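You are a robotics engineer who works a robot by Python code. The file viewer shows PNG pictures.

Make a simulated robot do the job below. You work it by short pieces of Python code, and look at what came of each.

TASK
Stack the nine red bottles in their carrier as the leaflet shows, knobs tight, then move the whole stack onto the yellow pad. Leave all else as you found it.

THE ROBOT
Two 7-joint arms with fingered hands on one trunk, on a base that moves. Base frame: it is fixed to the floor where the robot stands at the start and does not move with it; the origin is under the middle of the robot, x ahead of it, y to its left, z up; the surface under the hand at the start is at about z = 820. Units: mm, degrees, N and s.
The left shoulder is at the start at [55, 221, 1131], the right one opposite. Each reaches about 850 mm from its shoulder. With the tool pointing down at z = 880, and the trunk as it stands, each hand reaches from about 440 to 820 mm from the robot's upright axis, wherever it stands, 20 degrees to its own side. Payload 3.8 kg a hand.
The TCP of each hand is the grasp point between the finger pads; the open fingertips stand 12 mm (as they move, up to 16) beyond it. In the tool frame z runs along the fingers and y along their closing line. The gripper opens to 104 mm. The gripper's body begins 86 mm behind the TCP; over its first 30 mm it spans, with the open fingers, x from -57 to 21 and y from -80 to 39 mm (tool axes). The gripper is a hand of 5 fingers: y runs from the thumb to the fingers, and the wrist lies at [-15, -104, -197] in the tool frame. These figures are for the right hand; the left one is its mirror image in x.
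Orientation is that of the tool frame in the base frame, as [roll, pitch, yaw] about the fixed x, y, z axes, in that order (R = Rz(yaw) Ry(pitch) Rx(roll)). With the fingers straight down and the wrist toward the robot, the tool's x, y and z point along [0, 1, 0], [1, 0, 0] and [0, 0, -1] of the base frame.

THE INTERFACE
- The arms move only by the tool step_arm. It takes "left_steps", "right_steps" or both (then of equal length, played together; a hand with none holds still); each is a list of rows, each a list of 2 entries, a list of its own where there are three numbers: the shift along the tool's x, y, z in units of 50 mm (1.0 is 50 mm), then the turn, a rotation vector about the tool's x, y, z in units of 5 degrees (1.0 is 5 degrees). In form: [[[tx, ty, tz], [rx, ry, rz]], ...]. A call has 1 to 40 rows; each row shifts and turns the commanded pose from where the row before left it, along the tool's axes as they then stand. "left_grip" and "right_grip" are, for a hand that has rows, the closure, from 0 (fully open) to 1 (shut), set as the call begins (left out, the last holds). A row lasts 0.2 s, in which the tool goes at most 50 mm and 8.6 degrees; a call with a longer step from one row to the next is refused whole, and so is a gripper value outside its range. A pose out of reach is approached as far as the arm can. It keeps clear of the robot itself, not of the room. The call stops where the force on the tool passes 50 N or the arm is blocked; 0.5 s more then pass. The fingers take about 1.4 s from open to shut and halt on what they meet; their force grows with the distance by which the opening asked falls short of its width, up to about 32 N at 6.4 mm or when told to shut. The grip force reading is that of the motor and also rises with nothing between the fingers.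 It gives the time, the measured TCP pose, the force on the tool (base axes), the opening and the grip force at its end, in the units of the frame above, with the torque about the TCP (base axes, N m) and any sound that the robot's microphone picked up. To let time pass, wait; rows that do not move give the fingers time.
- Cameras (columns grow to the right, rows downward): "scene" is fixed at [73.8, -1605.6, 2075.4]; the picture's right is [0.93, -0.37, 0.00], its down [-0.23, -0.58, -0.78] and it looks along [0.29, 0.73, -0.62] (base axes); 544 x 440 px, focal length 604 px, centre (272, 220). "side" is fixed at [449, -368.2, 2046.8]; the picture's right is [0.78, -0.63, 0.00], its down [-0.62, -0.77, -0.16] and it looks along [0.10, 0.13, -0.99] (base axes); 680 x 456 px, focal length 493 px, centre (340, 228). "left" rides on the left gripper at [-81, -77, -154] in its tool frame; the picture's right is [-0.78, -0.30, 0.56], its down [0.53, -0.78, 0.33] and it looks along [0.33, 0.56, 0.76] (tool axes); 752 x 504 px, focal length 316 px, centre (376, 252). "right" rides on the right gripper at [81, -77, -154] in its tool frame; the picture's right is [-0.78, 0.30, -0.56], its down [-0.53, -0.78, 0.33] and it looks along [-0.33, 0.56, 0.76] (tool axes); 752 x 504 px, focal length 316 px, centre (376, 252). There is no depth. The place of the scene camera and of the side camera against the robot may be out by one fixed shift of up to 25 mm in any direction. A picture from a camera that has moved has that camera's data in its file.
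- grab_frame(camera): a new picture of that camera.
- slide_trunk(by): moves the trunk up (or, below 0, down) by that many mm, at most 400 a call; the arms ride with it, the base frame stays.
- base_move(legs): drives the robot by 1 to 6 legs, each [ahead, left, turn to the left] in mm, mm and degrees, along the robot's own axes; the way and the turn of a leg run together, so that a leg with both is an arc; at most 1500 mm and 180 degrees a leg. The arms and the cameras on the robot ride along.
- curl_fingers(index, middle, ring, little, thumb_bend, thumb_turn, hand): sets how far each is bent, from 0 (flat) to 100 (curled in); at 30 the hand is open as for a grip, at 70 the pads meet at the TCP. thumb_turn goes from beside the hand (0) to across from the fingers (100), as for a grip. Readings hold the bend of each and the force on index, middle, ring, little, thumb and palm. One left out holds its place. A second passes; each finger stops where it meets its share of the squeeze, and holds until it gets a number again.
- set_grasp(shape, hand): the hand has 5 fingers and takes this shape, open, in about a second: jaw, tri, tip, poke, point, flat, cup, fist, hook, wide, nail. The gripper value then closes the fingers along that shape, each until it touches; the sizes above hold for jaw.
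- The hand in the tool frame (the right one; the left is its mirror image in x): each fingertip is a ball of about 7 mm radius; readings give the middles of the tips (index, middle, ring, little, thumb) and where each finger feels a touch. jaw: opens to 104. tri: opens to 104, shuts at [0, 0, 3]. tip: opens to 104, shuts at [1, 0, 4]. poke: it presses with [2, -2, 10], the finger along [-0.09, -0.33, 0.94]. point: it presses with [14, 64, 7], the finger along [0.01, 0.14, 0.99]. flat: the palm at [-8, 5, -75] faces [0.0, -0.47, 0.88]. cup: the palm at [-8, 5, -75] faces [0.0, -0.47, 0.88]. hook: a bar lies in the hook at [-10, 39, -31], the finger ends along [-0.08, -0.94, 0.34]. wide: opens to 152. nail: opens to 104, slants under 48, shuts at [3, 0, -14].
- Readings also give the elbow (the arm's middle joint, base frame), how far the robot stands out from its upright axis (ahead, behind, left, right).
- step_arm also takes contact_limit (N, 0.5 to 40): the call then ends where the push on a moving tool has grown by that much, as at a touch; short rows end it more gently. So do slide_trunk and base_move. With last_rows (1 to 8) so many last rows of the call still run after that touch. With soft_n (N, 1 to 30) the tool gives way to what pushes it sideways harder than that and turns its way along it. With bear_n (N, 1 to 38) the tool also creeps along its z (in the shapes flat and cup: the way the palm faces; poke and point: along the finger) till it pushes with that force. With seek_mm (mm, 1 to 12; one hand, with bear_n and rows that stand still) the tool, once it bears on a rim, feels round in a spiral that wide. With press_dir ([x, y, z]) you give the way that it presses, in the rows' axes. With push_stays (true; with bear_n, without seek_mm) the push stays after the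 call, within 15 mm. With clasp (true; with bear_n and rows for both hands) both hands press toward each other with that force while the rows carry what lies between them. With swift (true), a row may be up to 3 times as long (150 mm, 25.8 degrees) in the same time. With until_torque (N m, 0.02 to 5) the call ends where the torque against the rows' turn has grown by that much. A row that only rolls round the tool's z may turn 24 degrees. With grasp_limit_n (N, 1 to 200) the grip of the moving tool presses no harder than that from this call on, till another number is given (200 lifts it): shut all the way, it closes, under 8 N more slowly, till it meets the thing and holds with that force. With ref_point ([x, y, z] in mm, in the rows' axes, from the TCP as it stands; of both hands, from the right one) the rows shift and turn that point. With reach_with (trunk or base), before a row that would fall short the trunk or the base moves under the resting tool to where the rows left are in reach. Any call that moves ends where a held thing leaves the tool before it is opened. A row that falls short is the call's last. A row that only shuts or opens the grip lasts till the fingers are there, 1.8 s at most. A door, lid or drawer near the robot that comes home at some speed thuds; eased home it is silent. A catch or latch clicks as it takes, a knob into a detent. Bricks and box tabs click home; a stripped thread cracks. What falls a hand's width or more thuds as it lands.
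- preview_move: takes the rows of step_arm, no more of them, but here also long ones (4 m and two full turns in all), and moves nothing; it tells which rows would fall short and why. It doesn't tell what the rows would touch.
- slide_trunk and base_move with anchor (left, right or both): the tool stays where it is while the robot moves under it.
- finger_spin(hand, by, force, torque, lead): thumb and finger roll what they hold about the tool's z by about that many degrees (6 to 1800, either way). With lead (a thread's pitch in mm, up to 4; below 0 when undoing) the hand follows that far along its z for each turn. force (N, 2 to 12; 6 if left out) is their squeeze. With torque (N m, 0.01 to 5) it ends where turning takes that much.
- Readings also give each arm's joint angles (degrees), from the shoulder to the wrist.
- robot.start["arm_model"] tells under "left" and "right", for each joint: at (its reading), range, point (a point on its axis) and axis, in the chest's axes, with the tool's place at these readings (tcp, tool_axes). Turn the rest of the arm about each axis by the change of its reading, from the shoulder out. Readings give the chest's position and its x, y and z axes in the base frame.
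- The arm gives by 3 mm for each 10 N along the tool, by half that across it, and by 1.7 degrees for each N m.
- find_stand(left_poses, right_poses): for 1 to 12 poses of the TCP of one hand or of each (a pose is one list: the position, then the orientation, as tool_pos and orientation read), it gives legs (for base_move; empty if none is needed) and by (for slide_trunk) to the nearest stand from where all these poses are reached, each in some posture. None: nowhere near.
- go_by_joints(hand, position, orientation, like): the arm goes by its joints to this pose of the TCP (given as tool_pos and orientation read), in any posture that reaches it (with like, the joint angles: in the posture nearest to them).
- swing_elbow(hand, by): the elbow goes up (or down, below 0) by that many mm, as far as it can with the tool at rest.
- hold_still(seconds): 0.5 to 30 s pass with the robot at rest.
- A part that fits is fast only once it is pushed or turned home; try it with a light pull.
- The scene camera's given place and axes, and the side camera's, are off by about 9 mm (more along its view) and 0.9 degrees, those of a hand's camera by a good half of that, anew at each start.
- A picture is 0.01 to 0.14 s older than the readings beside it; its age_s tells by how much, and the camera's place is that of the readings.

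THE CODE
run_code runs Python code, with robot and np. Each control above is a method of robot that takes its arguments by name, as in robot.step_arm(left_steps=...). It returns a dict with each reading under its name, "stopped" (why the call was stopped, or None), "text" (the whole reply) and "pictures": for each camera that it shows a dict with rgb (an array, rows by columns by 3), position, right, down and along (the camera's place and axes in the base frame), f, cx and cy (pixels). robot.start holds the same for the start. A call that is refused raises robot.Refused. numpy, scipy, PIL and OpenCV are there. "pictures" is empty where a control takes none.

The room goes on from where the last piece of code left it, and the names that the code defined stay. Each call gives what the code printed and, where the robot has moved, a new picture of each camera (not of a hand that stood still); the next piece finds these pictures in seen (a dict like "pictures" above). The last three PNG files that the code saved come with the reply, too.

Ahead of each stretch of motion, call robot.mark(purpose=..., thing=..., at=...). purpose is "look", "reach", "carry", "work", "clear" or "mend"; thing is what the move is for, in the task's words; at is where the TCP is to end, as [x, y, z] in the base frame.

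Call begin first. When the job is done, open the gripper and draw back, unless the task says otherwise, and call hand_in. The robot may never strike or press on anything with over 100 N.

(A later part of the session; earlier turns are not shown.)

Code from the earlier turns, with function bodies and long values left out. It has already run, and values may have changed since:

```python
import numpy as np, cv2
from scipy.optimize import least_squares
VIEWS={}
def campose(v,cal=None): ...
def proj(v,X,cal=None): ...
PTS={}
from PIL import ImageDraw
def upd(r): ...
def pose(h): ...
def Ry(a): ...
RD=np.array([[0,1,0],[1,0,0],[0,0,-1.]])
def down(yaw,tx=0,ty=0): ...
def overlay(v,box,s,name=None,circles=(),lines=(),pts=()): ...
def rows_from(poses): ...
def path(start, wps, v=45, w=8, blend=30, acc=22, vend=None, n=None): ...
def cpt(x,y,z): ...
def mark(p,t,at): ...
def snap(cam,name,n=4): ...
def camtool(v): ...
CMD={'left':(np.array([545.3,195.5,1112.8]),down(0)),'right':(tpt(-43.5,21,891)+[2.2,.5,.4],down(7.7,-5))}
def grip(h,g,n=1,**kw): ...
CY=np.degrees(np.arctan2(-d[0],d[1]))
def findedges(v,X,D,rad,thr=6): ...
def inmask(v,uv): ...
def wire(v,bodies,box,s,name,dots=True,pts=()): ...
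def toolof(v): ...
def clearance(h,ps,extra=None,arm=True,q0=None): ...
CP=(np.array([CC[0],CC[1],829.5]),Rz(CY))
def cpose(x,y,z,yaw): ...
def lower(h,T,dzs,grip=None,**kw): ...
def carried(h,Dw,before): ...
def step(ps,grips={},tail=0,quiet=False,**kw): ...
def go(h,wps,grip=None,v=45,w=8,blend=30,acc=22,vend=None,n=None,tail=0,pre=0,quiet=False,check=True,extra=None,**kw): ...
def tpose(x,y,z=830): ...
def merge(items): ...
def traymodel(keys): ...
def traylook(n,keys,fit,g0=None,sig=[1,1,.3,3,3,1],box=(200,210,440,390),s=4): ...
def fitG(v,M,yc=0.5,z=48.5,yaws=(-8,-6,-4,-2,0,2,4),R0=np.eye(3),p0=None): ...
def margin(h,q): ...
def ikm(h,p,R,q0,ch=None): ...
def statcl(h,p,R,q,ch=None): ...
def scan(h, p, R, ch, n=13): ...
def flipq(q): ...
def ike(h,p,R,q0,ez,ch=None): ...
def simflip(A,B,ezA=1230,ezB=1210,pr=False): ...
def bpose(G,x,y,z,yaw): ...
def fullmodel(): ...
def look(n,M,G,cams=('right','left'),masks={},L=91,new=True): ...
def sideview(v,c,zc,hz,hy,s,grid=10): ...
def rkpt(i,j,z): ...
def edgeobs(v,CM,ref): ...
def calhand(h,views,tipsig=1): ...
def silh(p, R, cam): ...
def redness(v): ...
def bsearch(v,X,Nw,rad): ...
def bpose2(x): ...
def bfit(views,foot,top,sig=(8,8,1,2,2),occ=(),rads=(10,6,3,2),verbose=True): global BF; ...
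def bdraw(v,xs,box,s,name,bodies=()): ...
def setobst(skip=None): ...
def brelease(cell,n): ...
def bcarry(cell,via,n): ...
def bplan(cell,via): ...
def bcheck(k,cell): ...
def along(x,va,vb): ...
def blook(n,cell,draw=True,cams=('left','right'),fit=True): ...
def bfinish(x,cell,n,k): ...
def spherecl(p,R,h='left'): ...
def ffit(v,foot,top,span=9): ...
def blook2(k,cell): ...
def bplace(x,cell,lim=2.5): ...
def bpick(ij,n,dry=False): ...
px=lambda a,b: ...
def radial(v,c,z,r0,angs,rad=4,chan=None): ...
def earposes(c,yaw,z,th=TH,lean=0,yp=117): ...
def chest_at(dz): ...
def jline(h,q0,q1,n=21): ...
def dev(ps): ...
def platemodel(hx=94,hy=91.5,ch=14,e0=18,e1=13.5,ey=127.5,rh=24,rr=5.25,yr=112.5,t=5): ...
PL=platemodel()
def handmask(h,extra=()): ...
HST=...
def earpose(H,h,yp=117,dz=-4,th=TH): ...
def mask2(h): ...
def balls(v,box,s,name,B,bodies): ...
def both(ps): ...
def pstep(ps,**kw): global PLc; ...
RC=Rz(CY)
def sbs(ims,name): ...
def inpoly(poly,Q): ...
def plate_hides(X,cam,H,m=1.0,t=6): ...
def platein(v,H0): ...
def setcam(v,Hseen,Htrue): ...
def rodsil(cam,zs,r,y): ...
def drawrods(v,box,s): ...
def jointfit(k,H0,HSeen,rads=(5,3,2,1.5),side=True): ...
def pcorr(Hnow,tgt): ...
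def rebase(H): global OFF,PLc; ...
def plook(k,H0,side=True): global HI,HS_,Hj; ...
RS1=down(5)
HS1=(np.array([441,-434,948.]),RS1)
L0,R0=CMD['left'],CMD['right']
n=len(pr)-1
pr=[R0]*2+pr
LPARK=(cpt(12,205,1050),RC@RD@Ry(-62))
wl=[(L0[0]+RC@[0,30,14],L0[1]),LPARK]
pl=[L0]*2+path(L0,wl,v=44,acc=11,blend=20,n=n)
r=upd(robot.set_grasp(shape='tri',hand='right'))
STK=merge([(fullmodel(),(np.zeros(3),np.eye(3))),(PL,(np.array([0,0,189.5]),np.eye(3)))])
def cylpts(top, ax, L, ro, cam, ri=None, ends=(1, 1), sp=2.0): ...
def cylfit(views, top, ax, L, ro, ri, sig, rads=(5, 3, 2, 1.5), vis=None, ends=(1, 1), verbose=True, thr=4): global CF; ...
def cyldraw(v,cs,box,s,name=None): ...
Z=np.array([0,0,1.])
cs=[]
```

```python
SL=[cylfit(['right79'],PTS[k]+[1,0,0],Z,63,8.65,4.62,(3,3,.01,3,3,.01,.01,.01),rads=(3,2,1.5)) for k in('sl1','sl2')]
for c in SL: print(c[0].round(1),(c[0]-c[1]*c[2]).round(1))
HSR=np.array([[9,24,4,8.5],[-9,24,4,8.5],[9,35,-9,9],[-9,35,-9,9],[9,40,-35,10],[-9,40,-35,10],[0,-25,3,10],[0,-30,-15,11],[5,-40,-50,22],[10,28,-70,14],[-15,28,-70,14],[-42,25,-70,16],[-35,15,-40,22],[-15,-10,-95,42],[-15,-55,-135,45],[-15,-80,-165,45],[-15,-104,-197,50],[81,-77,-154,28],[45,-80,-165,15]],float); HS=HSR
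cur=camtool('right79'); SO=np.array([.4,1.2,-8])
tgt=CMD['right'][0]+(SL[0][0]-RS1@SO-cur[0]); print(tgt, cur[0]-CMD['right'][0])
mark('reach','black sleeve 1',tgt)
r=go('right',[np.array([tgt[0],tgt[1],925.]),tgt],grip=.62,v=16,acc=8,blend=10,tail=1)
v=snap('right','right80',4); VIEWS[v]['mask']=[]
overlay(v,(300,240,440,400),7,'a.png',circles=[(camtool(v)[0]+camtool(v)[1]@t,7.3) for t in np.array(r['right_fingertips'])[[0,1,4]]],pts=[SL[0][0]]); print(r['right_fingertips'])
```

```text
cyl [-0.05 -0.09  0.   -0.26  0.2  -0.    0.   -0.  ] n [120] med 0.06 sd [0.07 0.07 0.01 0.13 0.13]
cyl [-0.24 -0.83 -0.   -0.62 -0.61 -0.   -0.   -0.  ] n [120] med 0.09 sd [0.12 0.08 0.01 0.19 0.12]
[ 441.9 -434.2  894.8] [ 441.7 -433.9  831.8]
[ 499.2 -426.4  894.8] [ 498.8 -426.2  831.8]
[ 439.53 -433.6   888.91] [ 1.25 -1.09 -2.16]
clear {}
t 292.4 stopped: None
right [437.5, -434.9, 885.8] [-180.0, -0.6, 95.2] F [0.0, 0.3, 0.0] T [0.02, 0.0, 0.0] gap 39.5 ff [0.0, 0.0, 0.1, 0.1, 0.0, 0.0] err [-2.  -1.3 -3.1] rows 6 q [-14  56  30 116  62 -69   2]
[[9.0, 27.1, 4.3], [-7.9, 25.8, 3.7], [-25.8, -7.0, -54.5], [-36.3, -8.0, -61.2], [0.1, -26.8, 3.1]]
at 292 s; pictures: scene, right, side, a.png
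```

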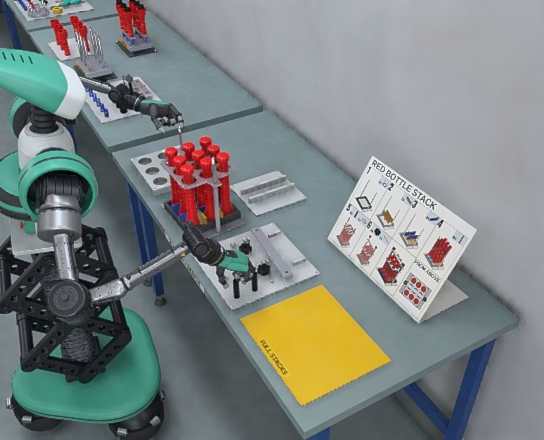

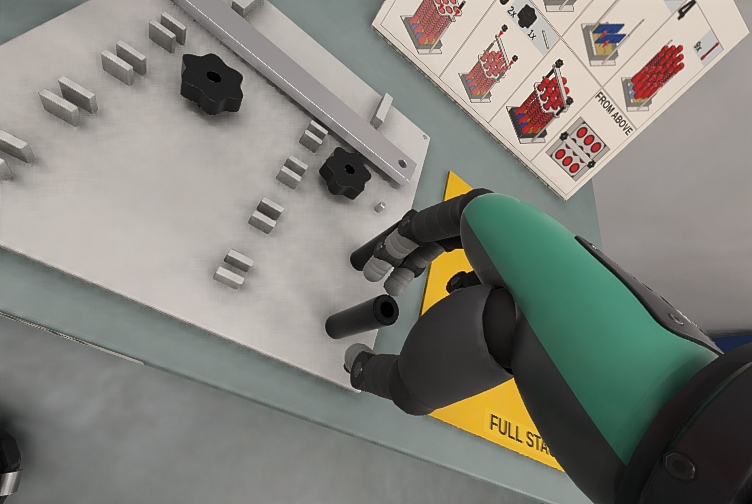

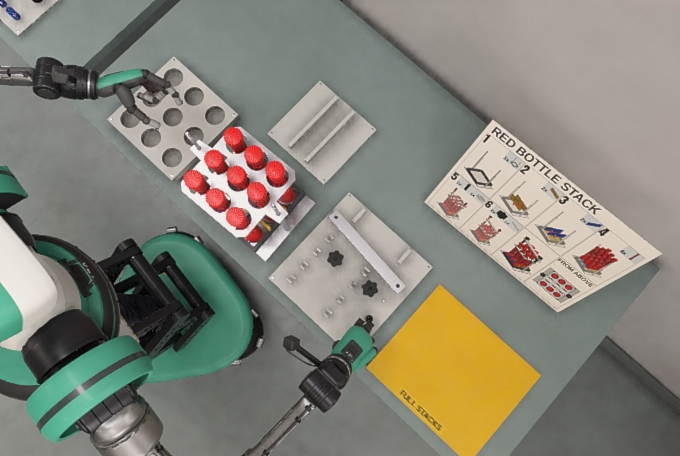

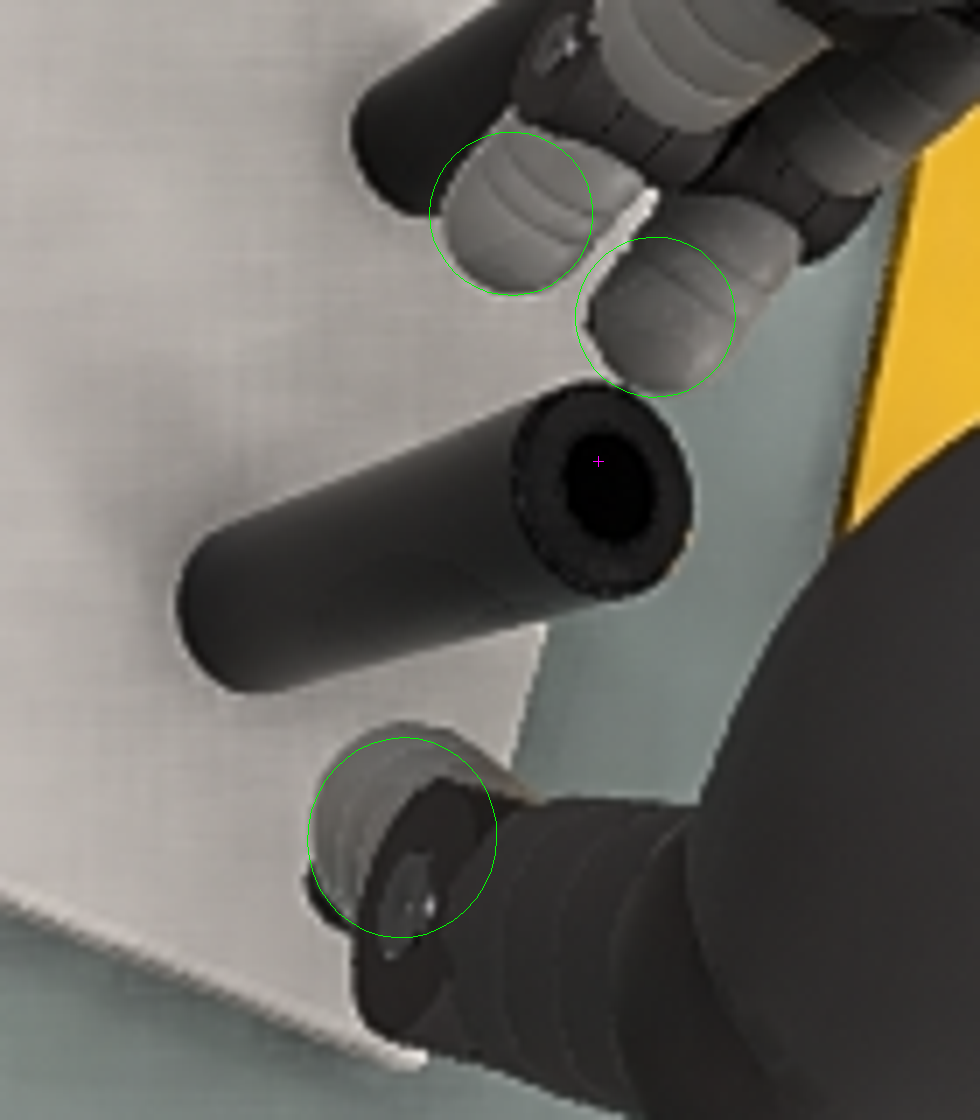

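```python
def intool(v,c): p,R=toolof(v); return (R.T@(c[0]-p)).round(1),(R.T@(c[0]-c[1]*c[2]-p)).round(1)
c=cylfit(['right80'],SL[0][0]+[-2,-1,0],Z,63,8.65,4.62,(3,3,3,3,3,.01,.01,.01),rads=(4,3,2,1.5)); print(intool('right80',c))
t,b=intool('right80',c); assert abs(t[0]-.4)<2.2 and abs(t[1]-1.2)<2.2
r=grip('right',1,grasp_limit_n=14); print(r['right_fingertips'],r['right_touch'])
v=snap('right','right81',4); VIEWS[v]['mask']=[]
overlay(v,(300,240,440,400),7,'a.png');
```

```text
cyl [ 0.51 -0.6   0.39  0.23 -0.31 -0.    0.   -0.  ] n [120] med 0.07 sd [0.37 0.34 0.63 0.25 0.22]
(array([-1.7,  2.2, -8.5]), array([-1.7,  2. , 54.5]))
t 294.1 stopped: None
right [437.7, -434.9, 885.9] [-179.9, -0.6, 95.3] F [0.8, 1.1, -0.4] T [-0.02, 0.0, -0.01] gap 11.1 ff [0.1, 0.0, 0.0, 0.1, 0.0, 0.0] err [-1.8 -1.3 -3. ] rows 1 q [-14  56  30 116  62 -69   2]
Traceback (most recent call last):
  File "code150", line 4, in <module>
    r=grip('right',1,grasp_limit_n=14); print(r['right_fingertips'],r['right_touch'])
                                                                    ~^^^^^^^^^^^^^^^
KeyError: 'right_touch'
at 294 s; pictures: scene, right, side
```

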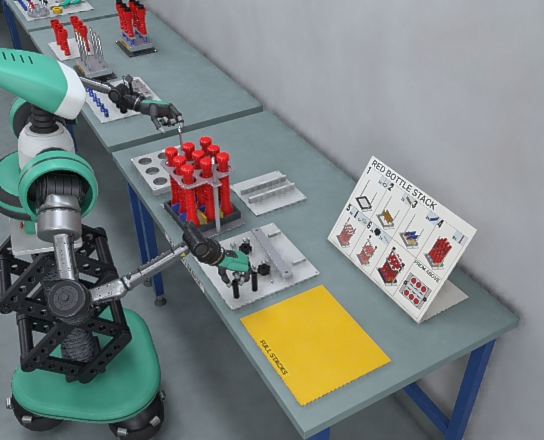

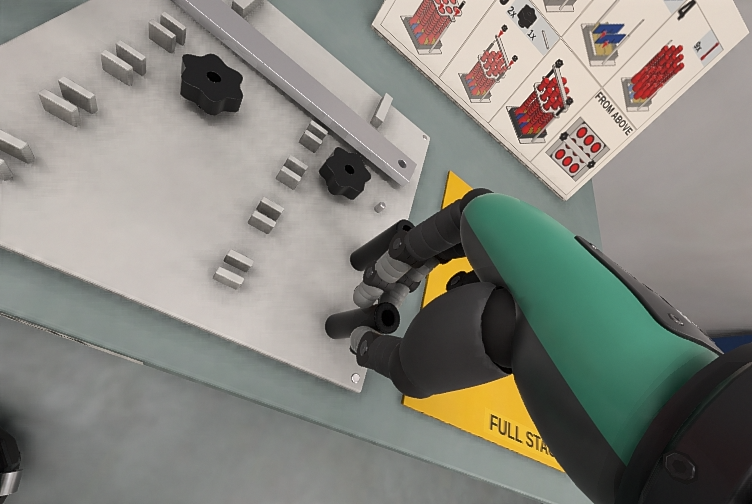

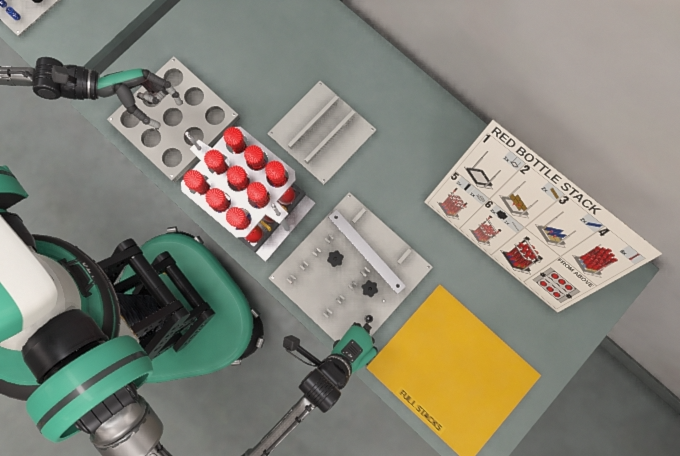

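```python
r=upd(robot.hold_still(seconds=.5)); print(r['right_finger_gap'],r['right_finger_force'],r['right_finger forces'],r['right_fingertips'],r.get('right_touch'),r['right_ft_force'],r['right_torque'])
v=snap('right','right81',4); VIEWS[v]['mask']=[]
overlay(v,(300,240,440,400),7,'a.png');
```

```text
4.1 9.7 [0.4, 2.4, 0.1, 0.1, 2.0, 0.0] [[9.1, 4.6, 4.2], [-7.4, 12.8, 5.3], [-25.8, -7.5, -56.5], [-35.5, -8.0, -61.9], [-0.2, -13.9, 3.5]] [[2.7, 2.6, 5.6], [-6.1, 8.4, 5.3], None, None, [-1.9, -7.9, 3.2]] [0.4, -1.0, 1.3] [0.04, 0.02, -0.02]
at 295 s; pictures: scene, right, side, a.png
```

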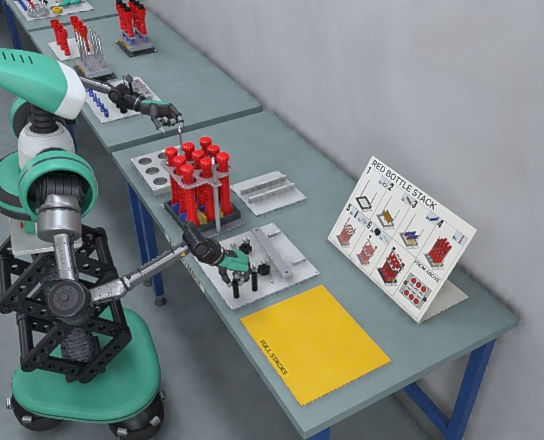

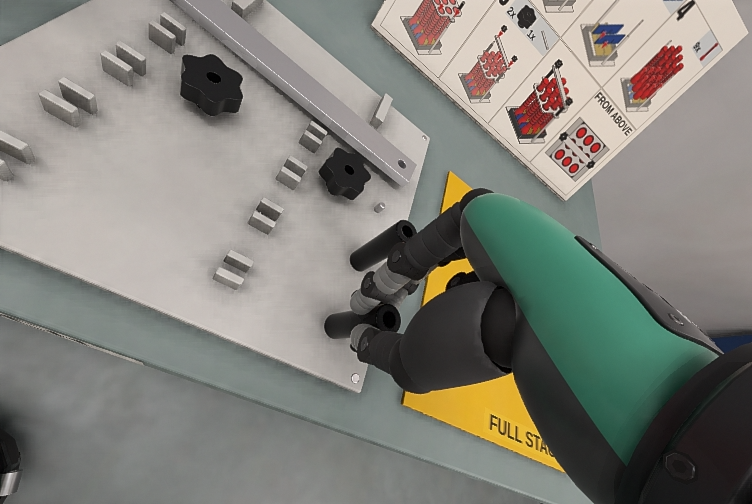

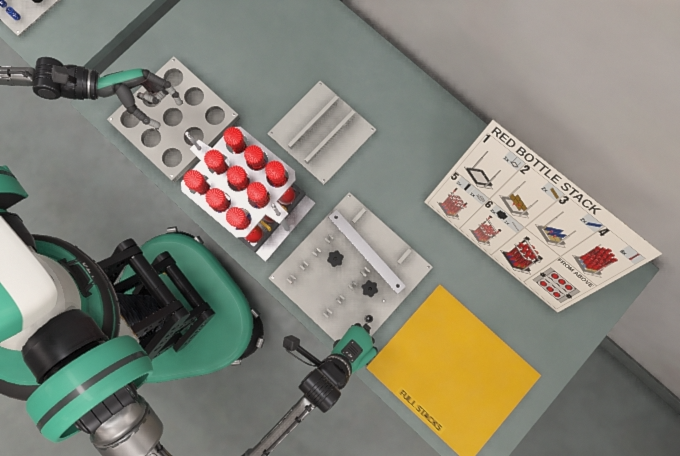

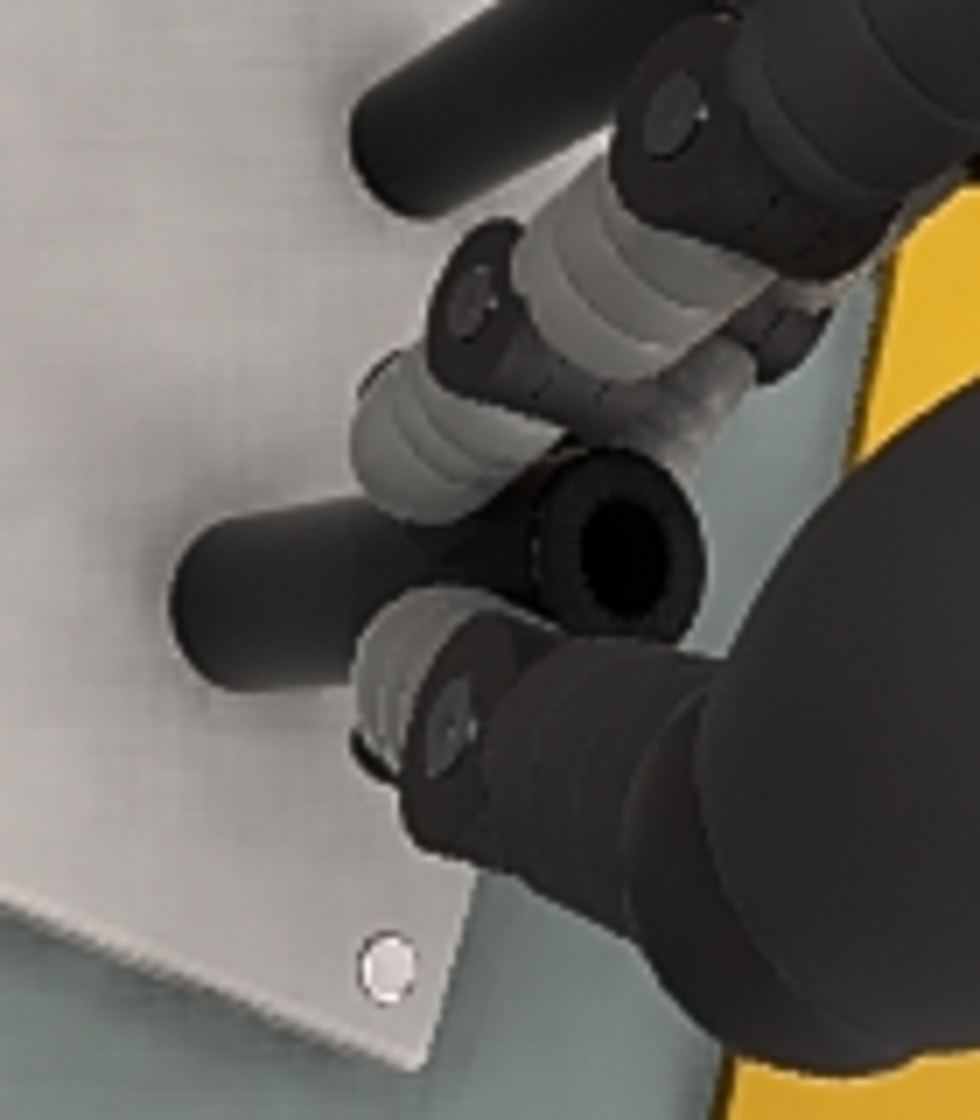

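```python
print(r['right_bend'])
mark('mend','black sleeve 1, firmer pinch',CMD['right'][0])
r=upd(robot.curl_fingers(hand='right',middle=74,thumb_bend=72)); print(r['stopped'],r['right_bend'],r['right_finger_gap'],r['right_finger_force'],r['right_finger forces'],r['right_fingertips'],r.get('right_touch'),r['right_ft_force'],r['right_torque'])
v=snap('right','right82',4); VIEWS[v]['mask']=[]
overlay(v,(300,240,440,400),7,'a.png');
```

```text
[70.0, 65.0, 95.0, 97.0, 66.0, 100.0]
None [72.0, 66.0, 97.0, 98.0, 70.0, 100.0] 0.0 5.4 [0.0, 4.9, 0.1, 0.0, 6.0, 0.1] [[7.3, -0.1, 1.6], [-13.3, 12.2, 3.2], [-25.0, -6.8, -59.4], [-35.6, -8.0, -65.2], [0.3, -10.8, 3.7]] [None, [-11.0, 7.2, 3.1], None, None, [-1.6, -5.8, 4.4]] [-0.4, 0.8, 1.0] [0.02, 0.07, -0.03]
at 296 s; pictures: scene, right, side, a.png
```

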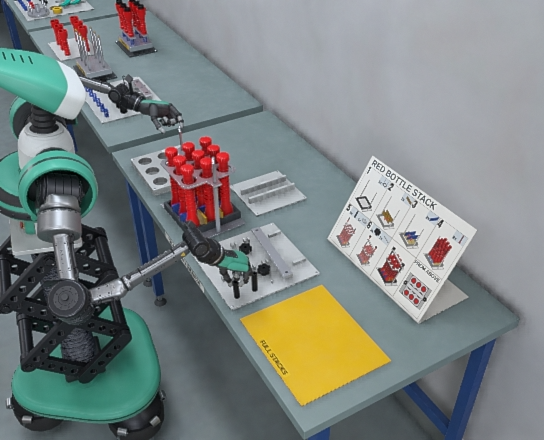

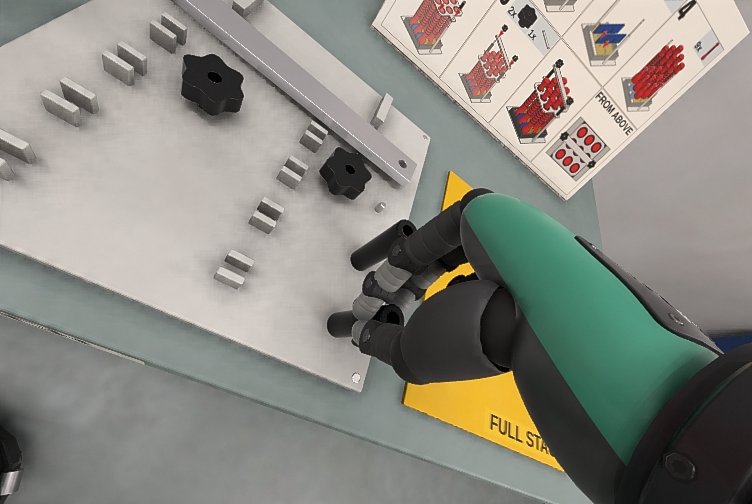

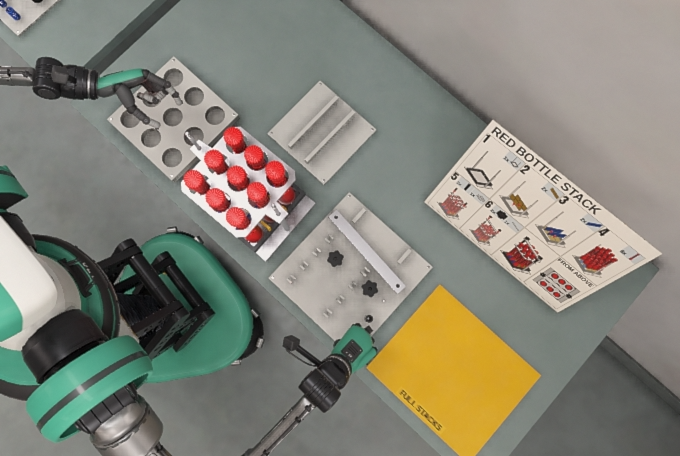

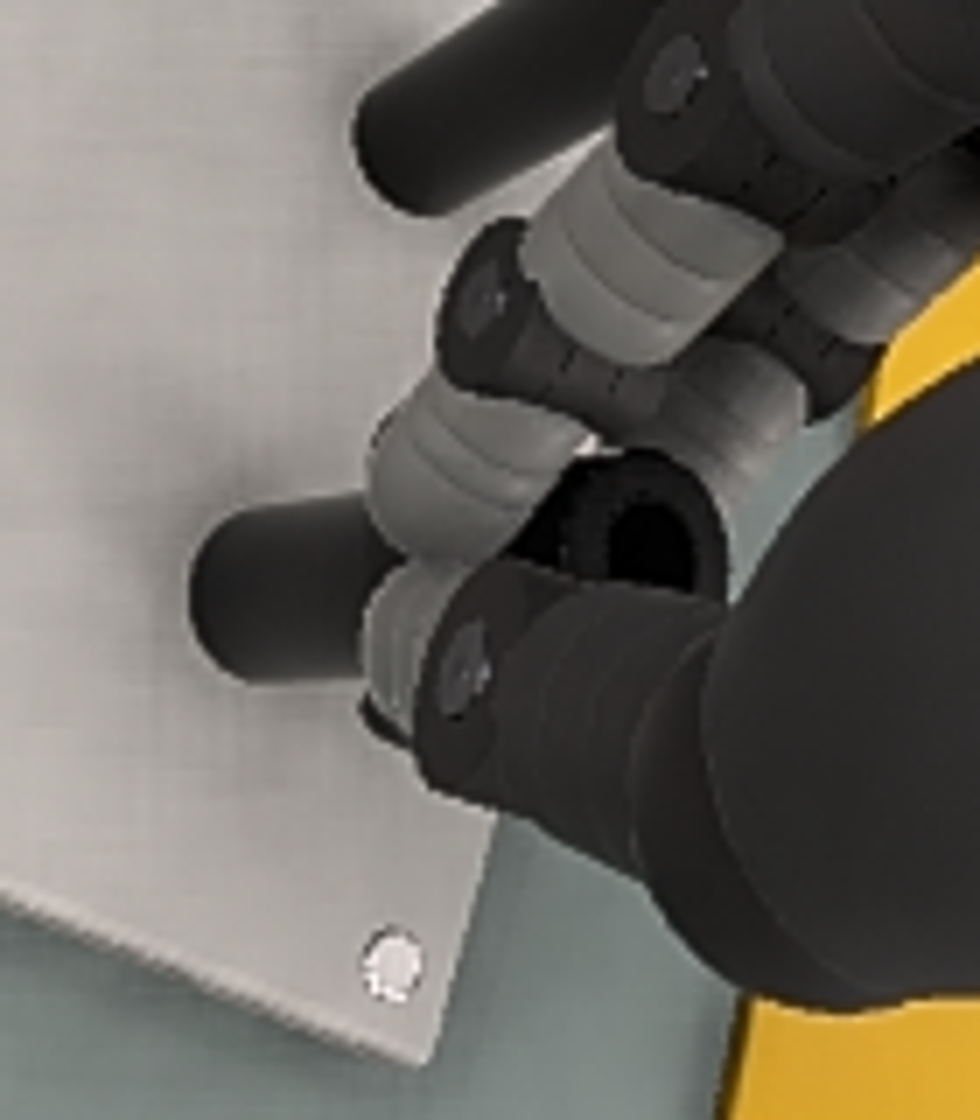

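```python
mark('mend','black sleeve 1, grip anew with the fingertip pinch',CMD['right'][0]+[0,0,32])
r=go('right',[CMD['right'][0]+[0,-1,32]],grip=.62,pre=3,acc=10,v=16,check=False); assert r['stopped'] is None
r=upd(robot.set_grasp(shape='tip',hand='right')); print(r['right_fingertips'])
v=snap('right','right83',4); VIEWS[v]['mask']=[]
c=cylfit([v],SL[0][0]+[-1,-1,0],Z,63,8.65,4.62,(3,3,3,3,3,.01,.01,.01),rads=(5,3,2,1.5)); print(intool(v,c),c[0],c[1])
cyldraw(v,[c],(280,240,420,400),6,'a.png');
```

```text
t 298.4 stopped: None
right [441.1, -435.3, 919.5] [-180.0, -0.6, 95.2] F [-0.1, 0.1, -0.6] T [0.03, 0.01, 0.02] gap 38.3 ff [0.0, 0.1, 0.0, 0.0, 0.0, 0.1] err [ 1.6 -0.7 -1.4] rows 7 q [-12  59  32 116  65 -73   3]
[[0.8, 58.1, 2.5], [-8.9, -4.1, -44.5], [-24.5, -7.3, -56.3], [-35.2, -8.0, -62.5], [0.4, -60.1, 1.9]]
cyl [ 1.06  1.07 -1.11  0.99  1.35 -0.    0.   -0.  ] n [120] med 0.07 sd [0.4  0.36 0.84 0.27 0.25]
(array([-0.1,  0.8, 24.8]), array([-0.2,  0.7, 87.8])) [ 442.   -434.11  893.64] [ 0. -0.  1.]
at 300 s; pictures: scene, right, side, a.png
```

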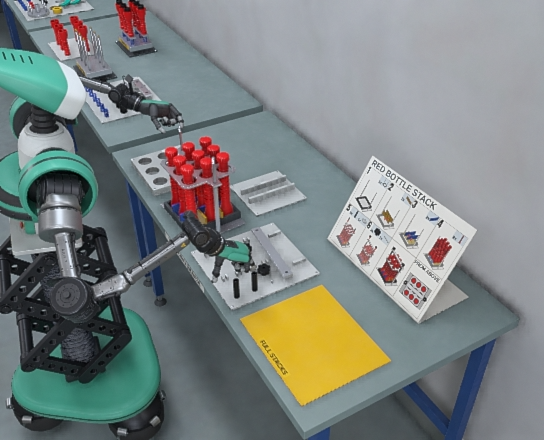

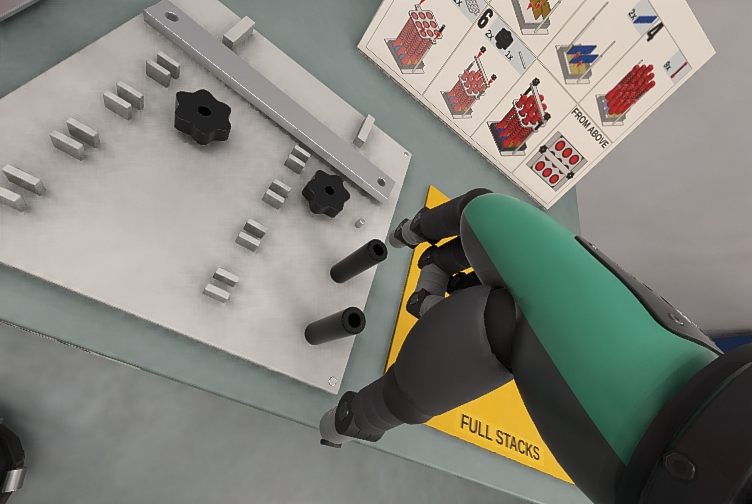

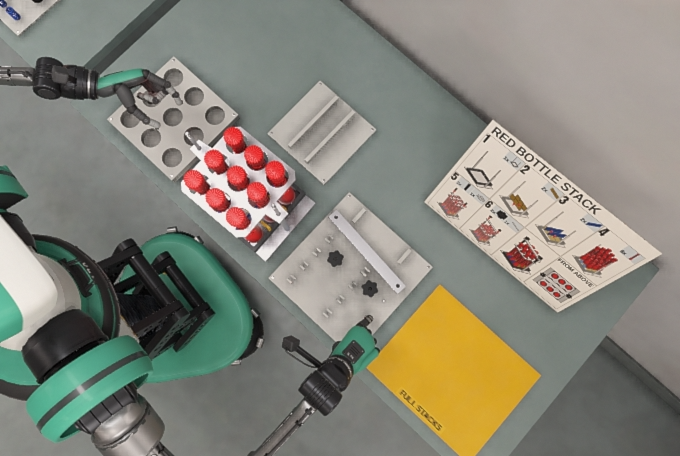

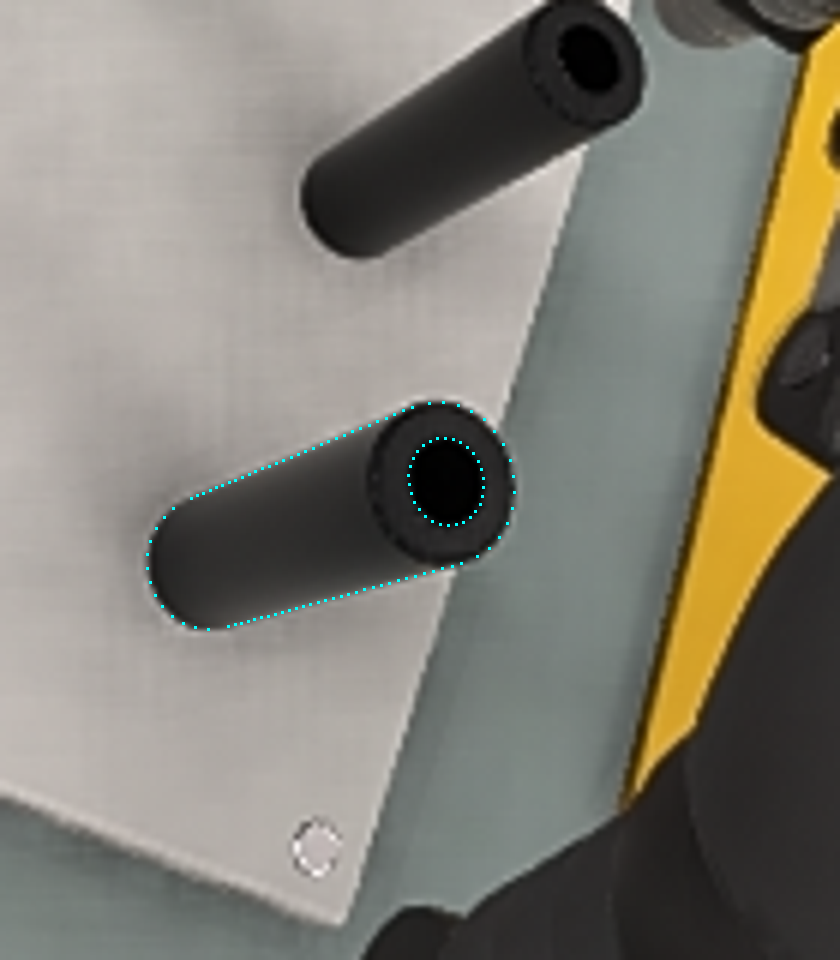

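```python
SO=np.array([.2,-.2,-8]); p,R=toolof('right83'); tgt=CMD['right'][0]+(c[0]-R@SO-p)
r=go('right',[tgt+[0,0,24],tgt],grip=.68,pre=2,v=10,acc=5,blend=5,tail=1,check=False)
v=snap('right','right84',4); VIEWS[v]['mask']=[]
p,R=toolof(v); c=cylfit([v],p+R@SO,Z,63,8.65,4.62,(3,3,3,3,3,.01,.01,.01),rads=(5,3,2,1.5)); print(intool(v,c),r['right_fingertips'])
overlay(v,(300,240,440,400),7,'a.png',circles=[(p+R@t,7.0) for t in np.array(r['right_fingertips'])[[0,4]]],pts=[c[0]]);
```

```text
t 305.1 stopped: None
right [439.4, -435.0, 885.8] [-179.9, -0.6, 95.3] F [0.7, -0.2, 0.5] T [0.03, 0.0, 0.0] gap 34.4 ff [0.1, 0.0, 0.1, 0.0, 0.0, 0.1] err [-1.2 -0.5 -2.3] rows 7 q [-14  56  29 116  62 -69   2]
cyl [ 2.29  0.29 -0.08  2.05  0.59 -0.   -0.    0.  ] n [120] med 0.08 sd [0.38 0.33 0.64 0.25 0.22]
(array([ 0.3,  2.1, -7.9]), array([ 0.1,  1.9, 55.1])) [[-0.6, 23.1, 4.1], [-8.6, -3.9, -47.6], [-24.5, -7.3, -56.3], [-35.2, -8.0, -62.5], [0.1, -23.8, 2.8]]
at 305 s; pictures: scene, right, side, a.png
```

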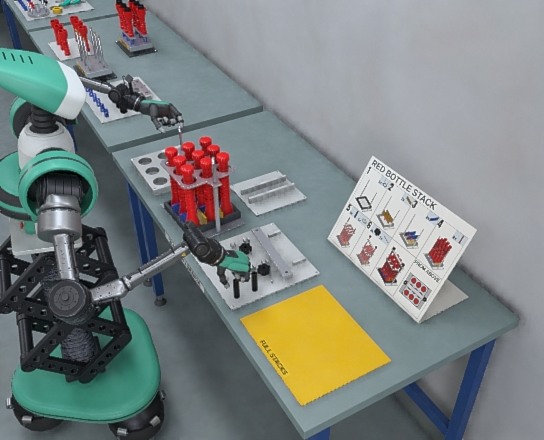

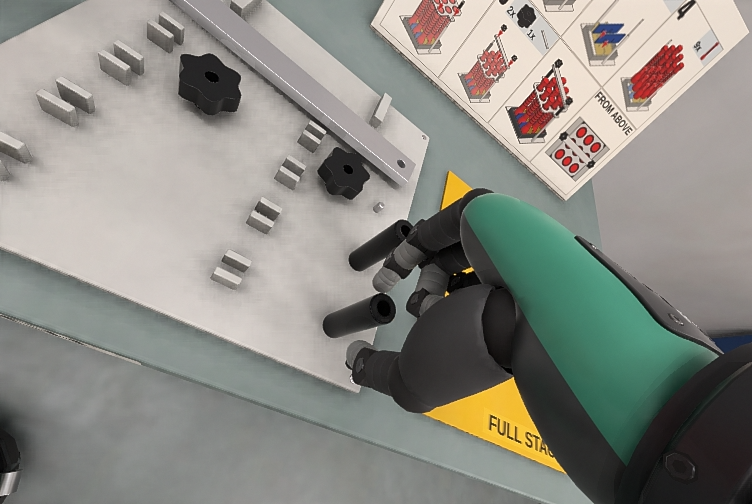

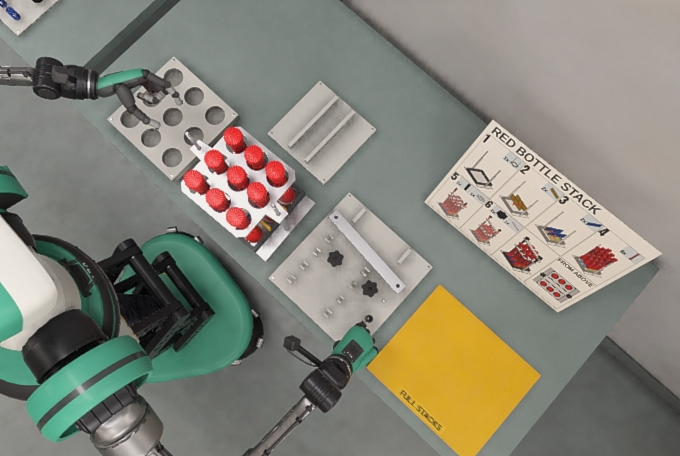

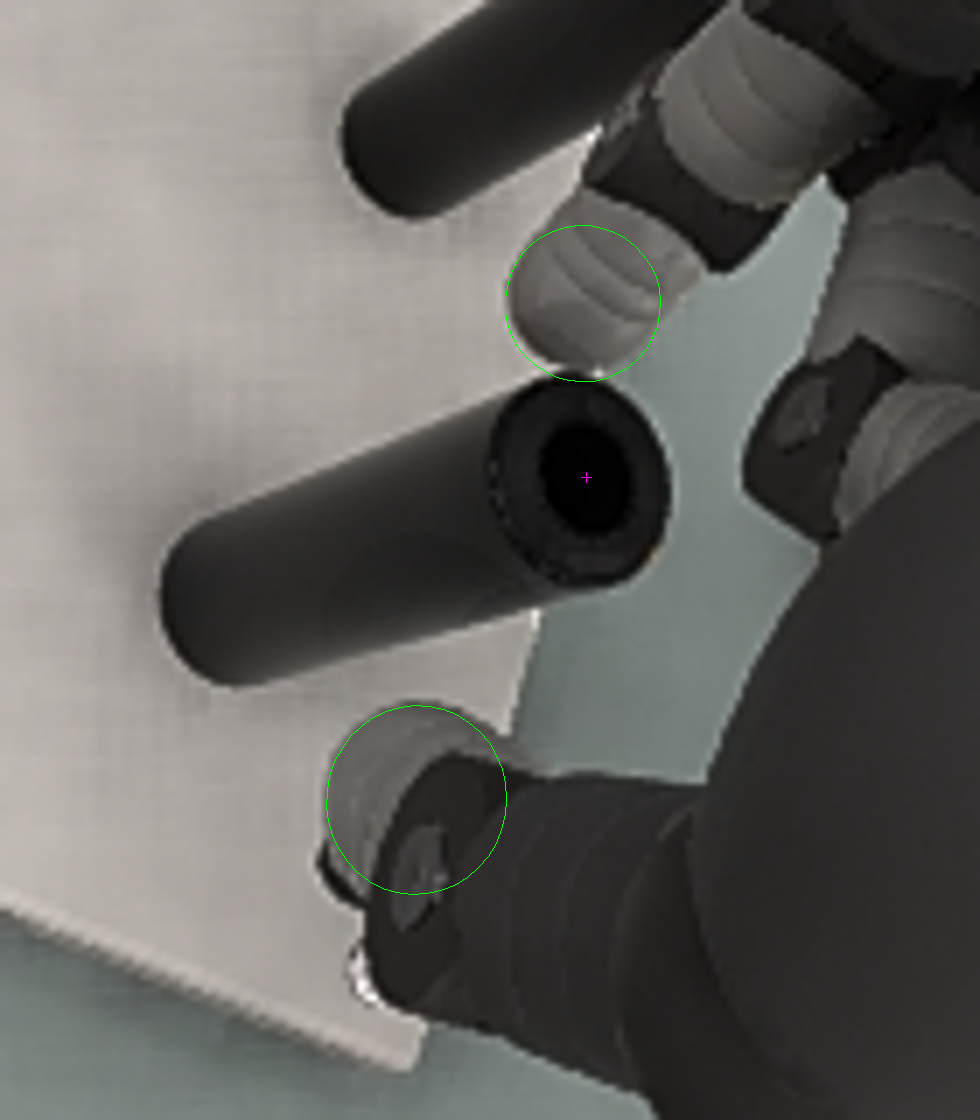

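```python
p0,R0=CMD['right']; T=(p0+R0@[0,1.8,0],R0)
r=step({'right':[CMD['right'],T,T,T]},{'right':1},grasp_limit_n=8); print(r['right_fingertips'],r.get('right_touch'))
if min(r['right_finger forces'][0],r['right_finger forces'][4])<5:
    r=upd(robot.hold_still(seconds=.5)); print(r['right_finger_gap'],r['right_finger forces'],r['right_fingertips'],r.get('right_touch'))
v=snap('right','right85',4); VIEWS[v]['mask']=[]
overlay(v,(300,240,440,400),7,'a.png');
```

```text
t 306.2 stopped: None
right [443.4, -435.1, 885.5] [-179.9, -0.6, 95.2] F [-0.2, 0.8, 0.6] T [0.03, -0.02, -0.03] gap 20.1 ff [0.2, 0.1, 0.0, 0.1, 0.1, 0.0] err [ 1.  -0.7 -2.6] rows 3 q [-13  57  29 115  62 -69   2]
[[0.4, 16.8, 3.4], [-8.6, -3.9, -47.6], [-24.5, -7.3, -56.3], [-35.2, -8.0, -62.5], [-0.4, -14.8, 2.8]] None
17.1 [3.1, 0.1, 0.1, 0.0, 3.0, 0.0] [[-0.4, 14.6, 3.5], [-8.6, -3.8, -48.1], [-24.5, -7.3, -56.3], [-35.2, -8.0, -62.5], [0.3, -13.8, 2.7]] [[-0.1, 9.5, 2.3], None, None, None, [1.1, -7.1, 3.6]]
at 307 s; pictures: scene, right, side, a.png
```

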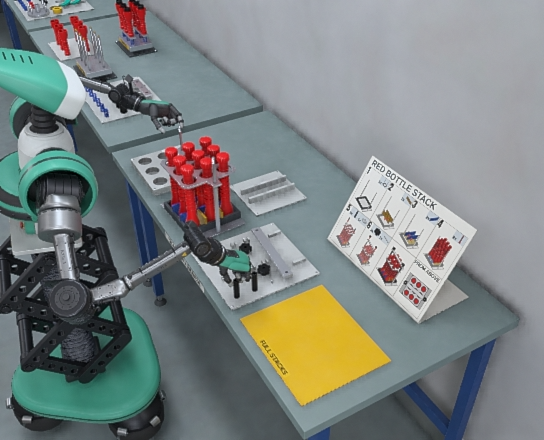

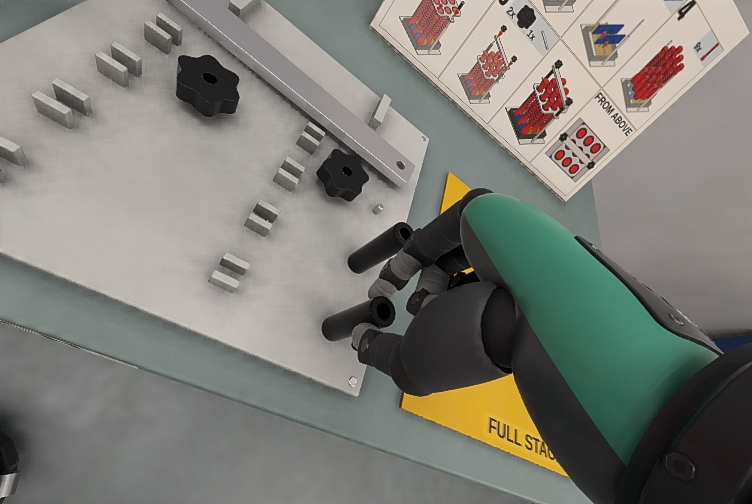

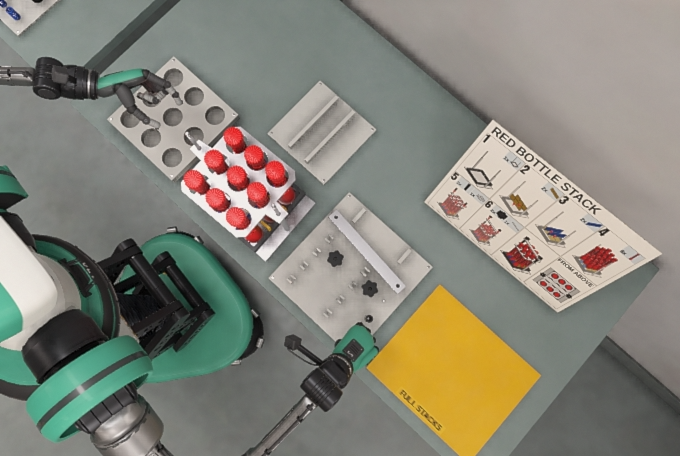

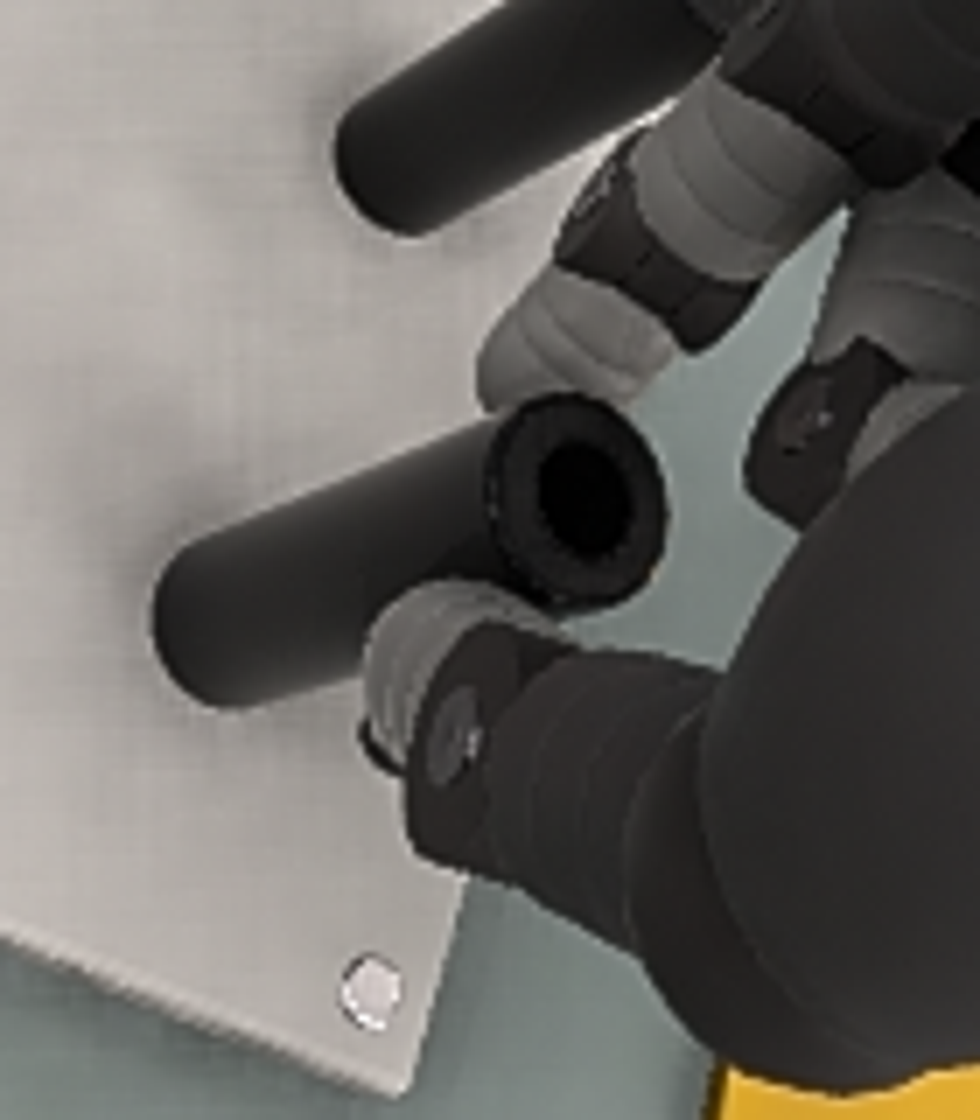

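```python
HST2=HST.copy(); HST2[0,1]=15; HST2[1,1]=26; HST2[3,1]=-15; HST2[4,1]=-22; HST2[9]=[-9,-4,-48,8]; HS=HST2
SLV=np.array([[0,0,z,9] for z in(10,25,40,47)],float)
RA=down(CY+35); p0=CMD['right'][0]
wps=[p0+[0,0,30],(np.array([441,-330,1130.]),down(14)),(np.array([440,-170,1190.]),down(28)),(cpt(0,104,1190),RA),(cpt(0,112.5,1174),RA)]
ps=path(CMD['right'],wps,v=46,acc=11,blend=40); print(len(ps),clearance('right',ps,SLV))
print(robot.preview_move(right_steps=rows_from(ps+[(cpt(0,112.5,1076),RA)]))['text'])
```

```text
21 {'rodL': (3, 19, 22), 'rodR': (40, 12, 22), 'ik': (np.float64(35.6), 19, array([-51., 147.,  90., 108.,  99., -58.,  36.]))}
every row is in reach
right fingertips at the last pose, as now bent (base frame): [[454.0, 98.0, 1073.0], [447.0, 78.0, 1124.0], [456.0, 65.0, 1132.0], [464.0, 57.0, 1138.0], [433.0, 78.0, 1073.0]]
at 307 s; pictures: scene, side
```

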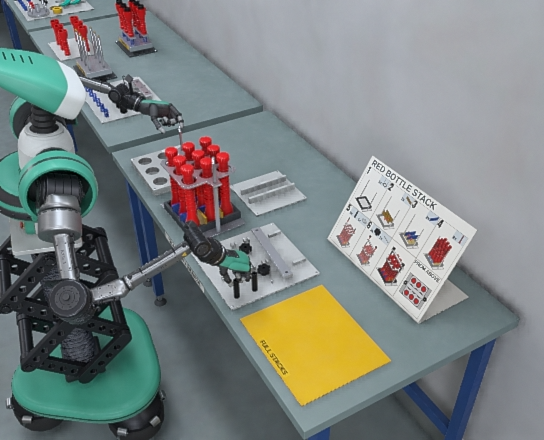

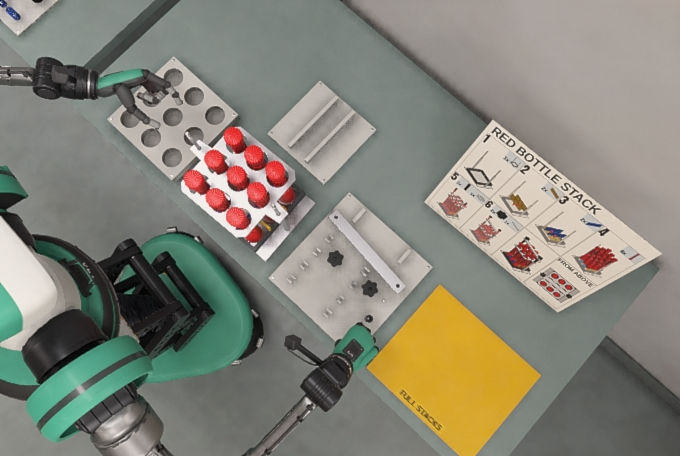

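```python
mark('carry','black sleeve 1, onto the left rod',cpt(0,112.5,1076))
z0=pose('right')[0][2]
r=upd(robot.slide_trunk(by=140,anchor='left')); print(r['stopped'],r['clock'],r['chest position'])
for h in('left','right'): print(h,r[h+'_tool_pos'],r[h+'_orientation'],r[h+'_joint angles'],r[h+'_finger forces'],r[h+'_fingertips'][0])
assert r['stopped'] is None
CMD['right']=(CMD['right'][0]+[0,0,140],CMD['right'][1]); p0=CMD['right'][0]
wps=[(np.array([441,-330,1135.]),down(14)),(np.array([440,-170,1190.]),down(28)),(cpt(0,104,1190),RA),(cpt(0,112.5,1175),RA)]
ps=path(CMD['right'],wps,v=46,acc=11,blend=40); print(len(ps),clearance('right',ps,SLV))
print(robot.preview_move(right_steps=rows_from(ps+[(cpt(0,112.5,1076),RA)]))['text'][:100])
```

```text
None 310.6 [-16.4, 0.5, 1255.5]
left [438.3, 182.6, 1048.6] [-179.7, 62.0, 100.8] [39.6, 90.7, -61.1, 127.4, 69.0, -2.8, 78.7] [0.0, 0.1, 0.0, 0.1, 0.1, 0.0] [-0.6, 33.2, 4.2]
right [442.9, -436.0, 997.3] [-180.0, -0.6, 95.2] [-7.5, 57.2, 21.7, 110.8, 61.2, -71.7, 1.6] [6.0, 0.1, 0.0, 0.0, 6.0, 0.0] [0.7, 13.7, 4.4]
18 {'rodL': (4, 16, 22), 'rodR': (41, 9, 22)}
every row is in reach
right fingertips at the last pose, as now bent (base frame): [[451.0, 98.0, 10
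at 311 s; pictures: scene, right, side
```

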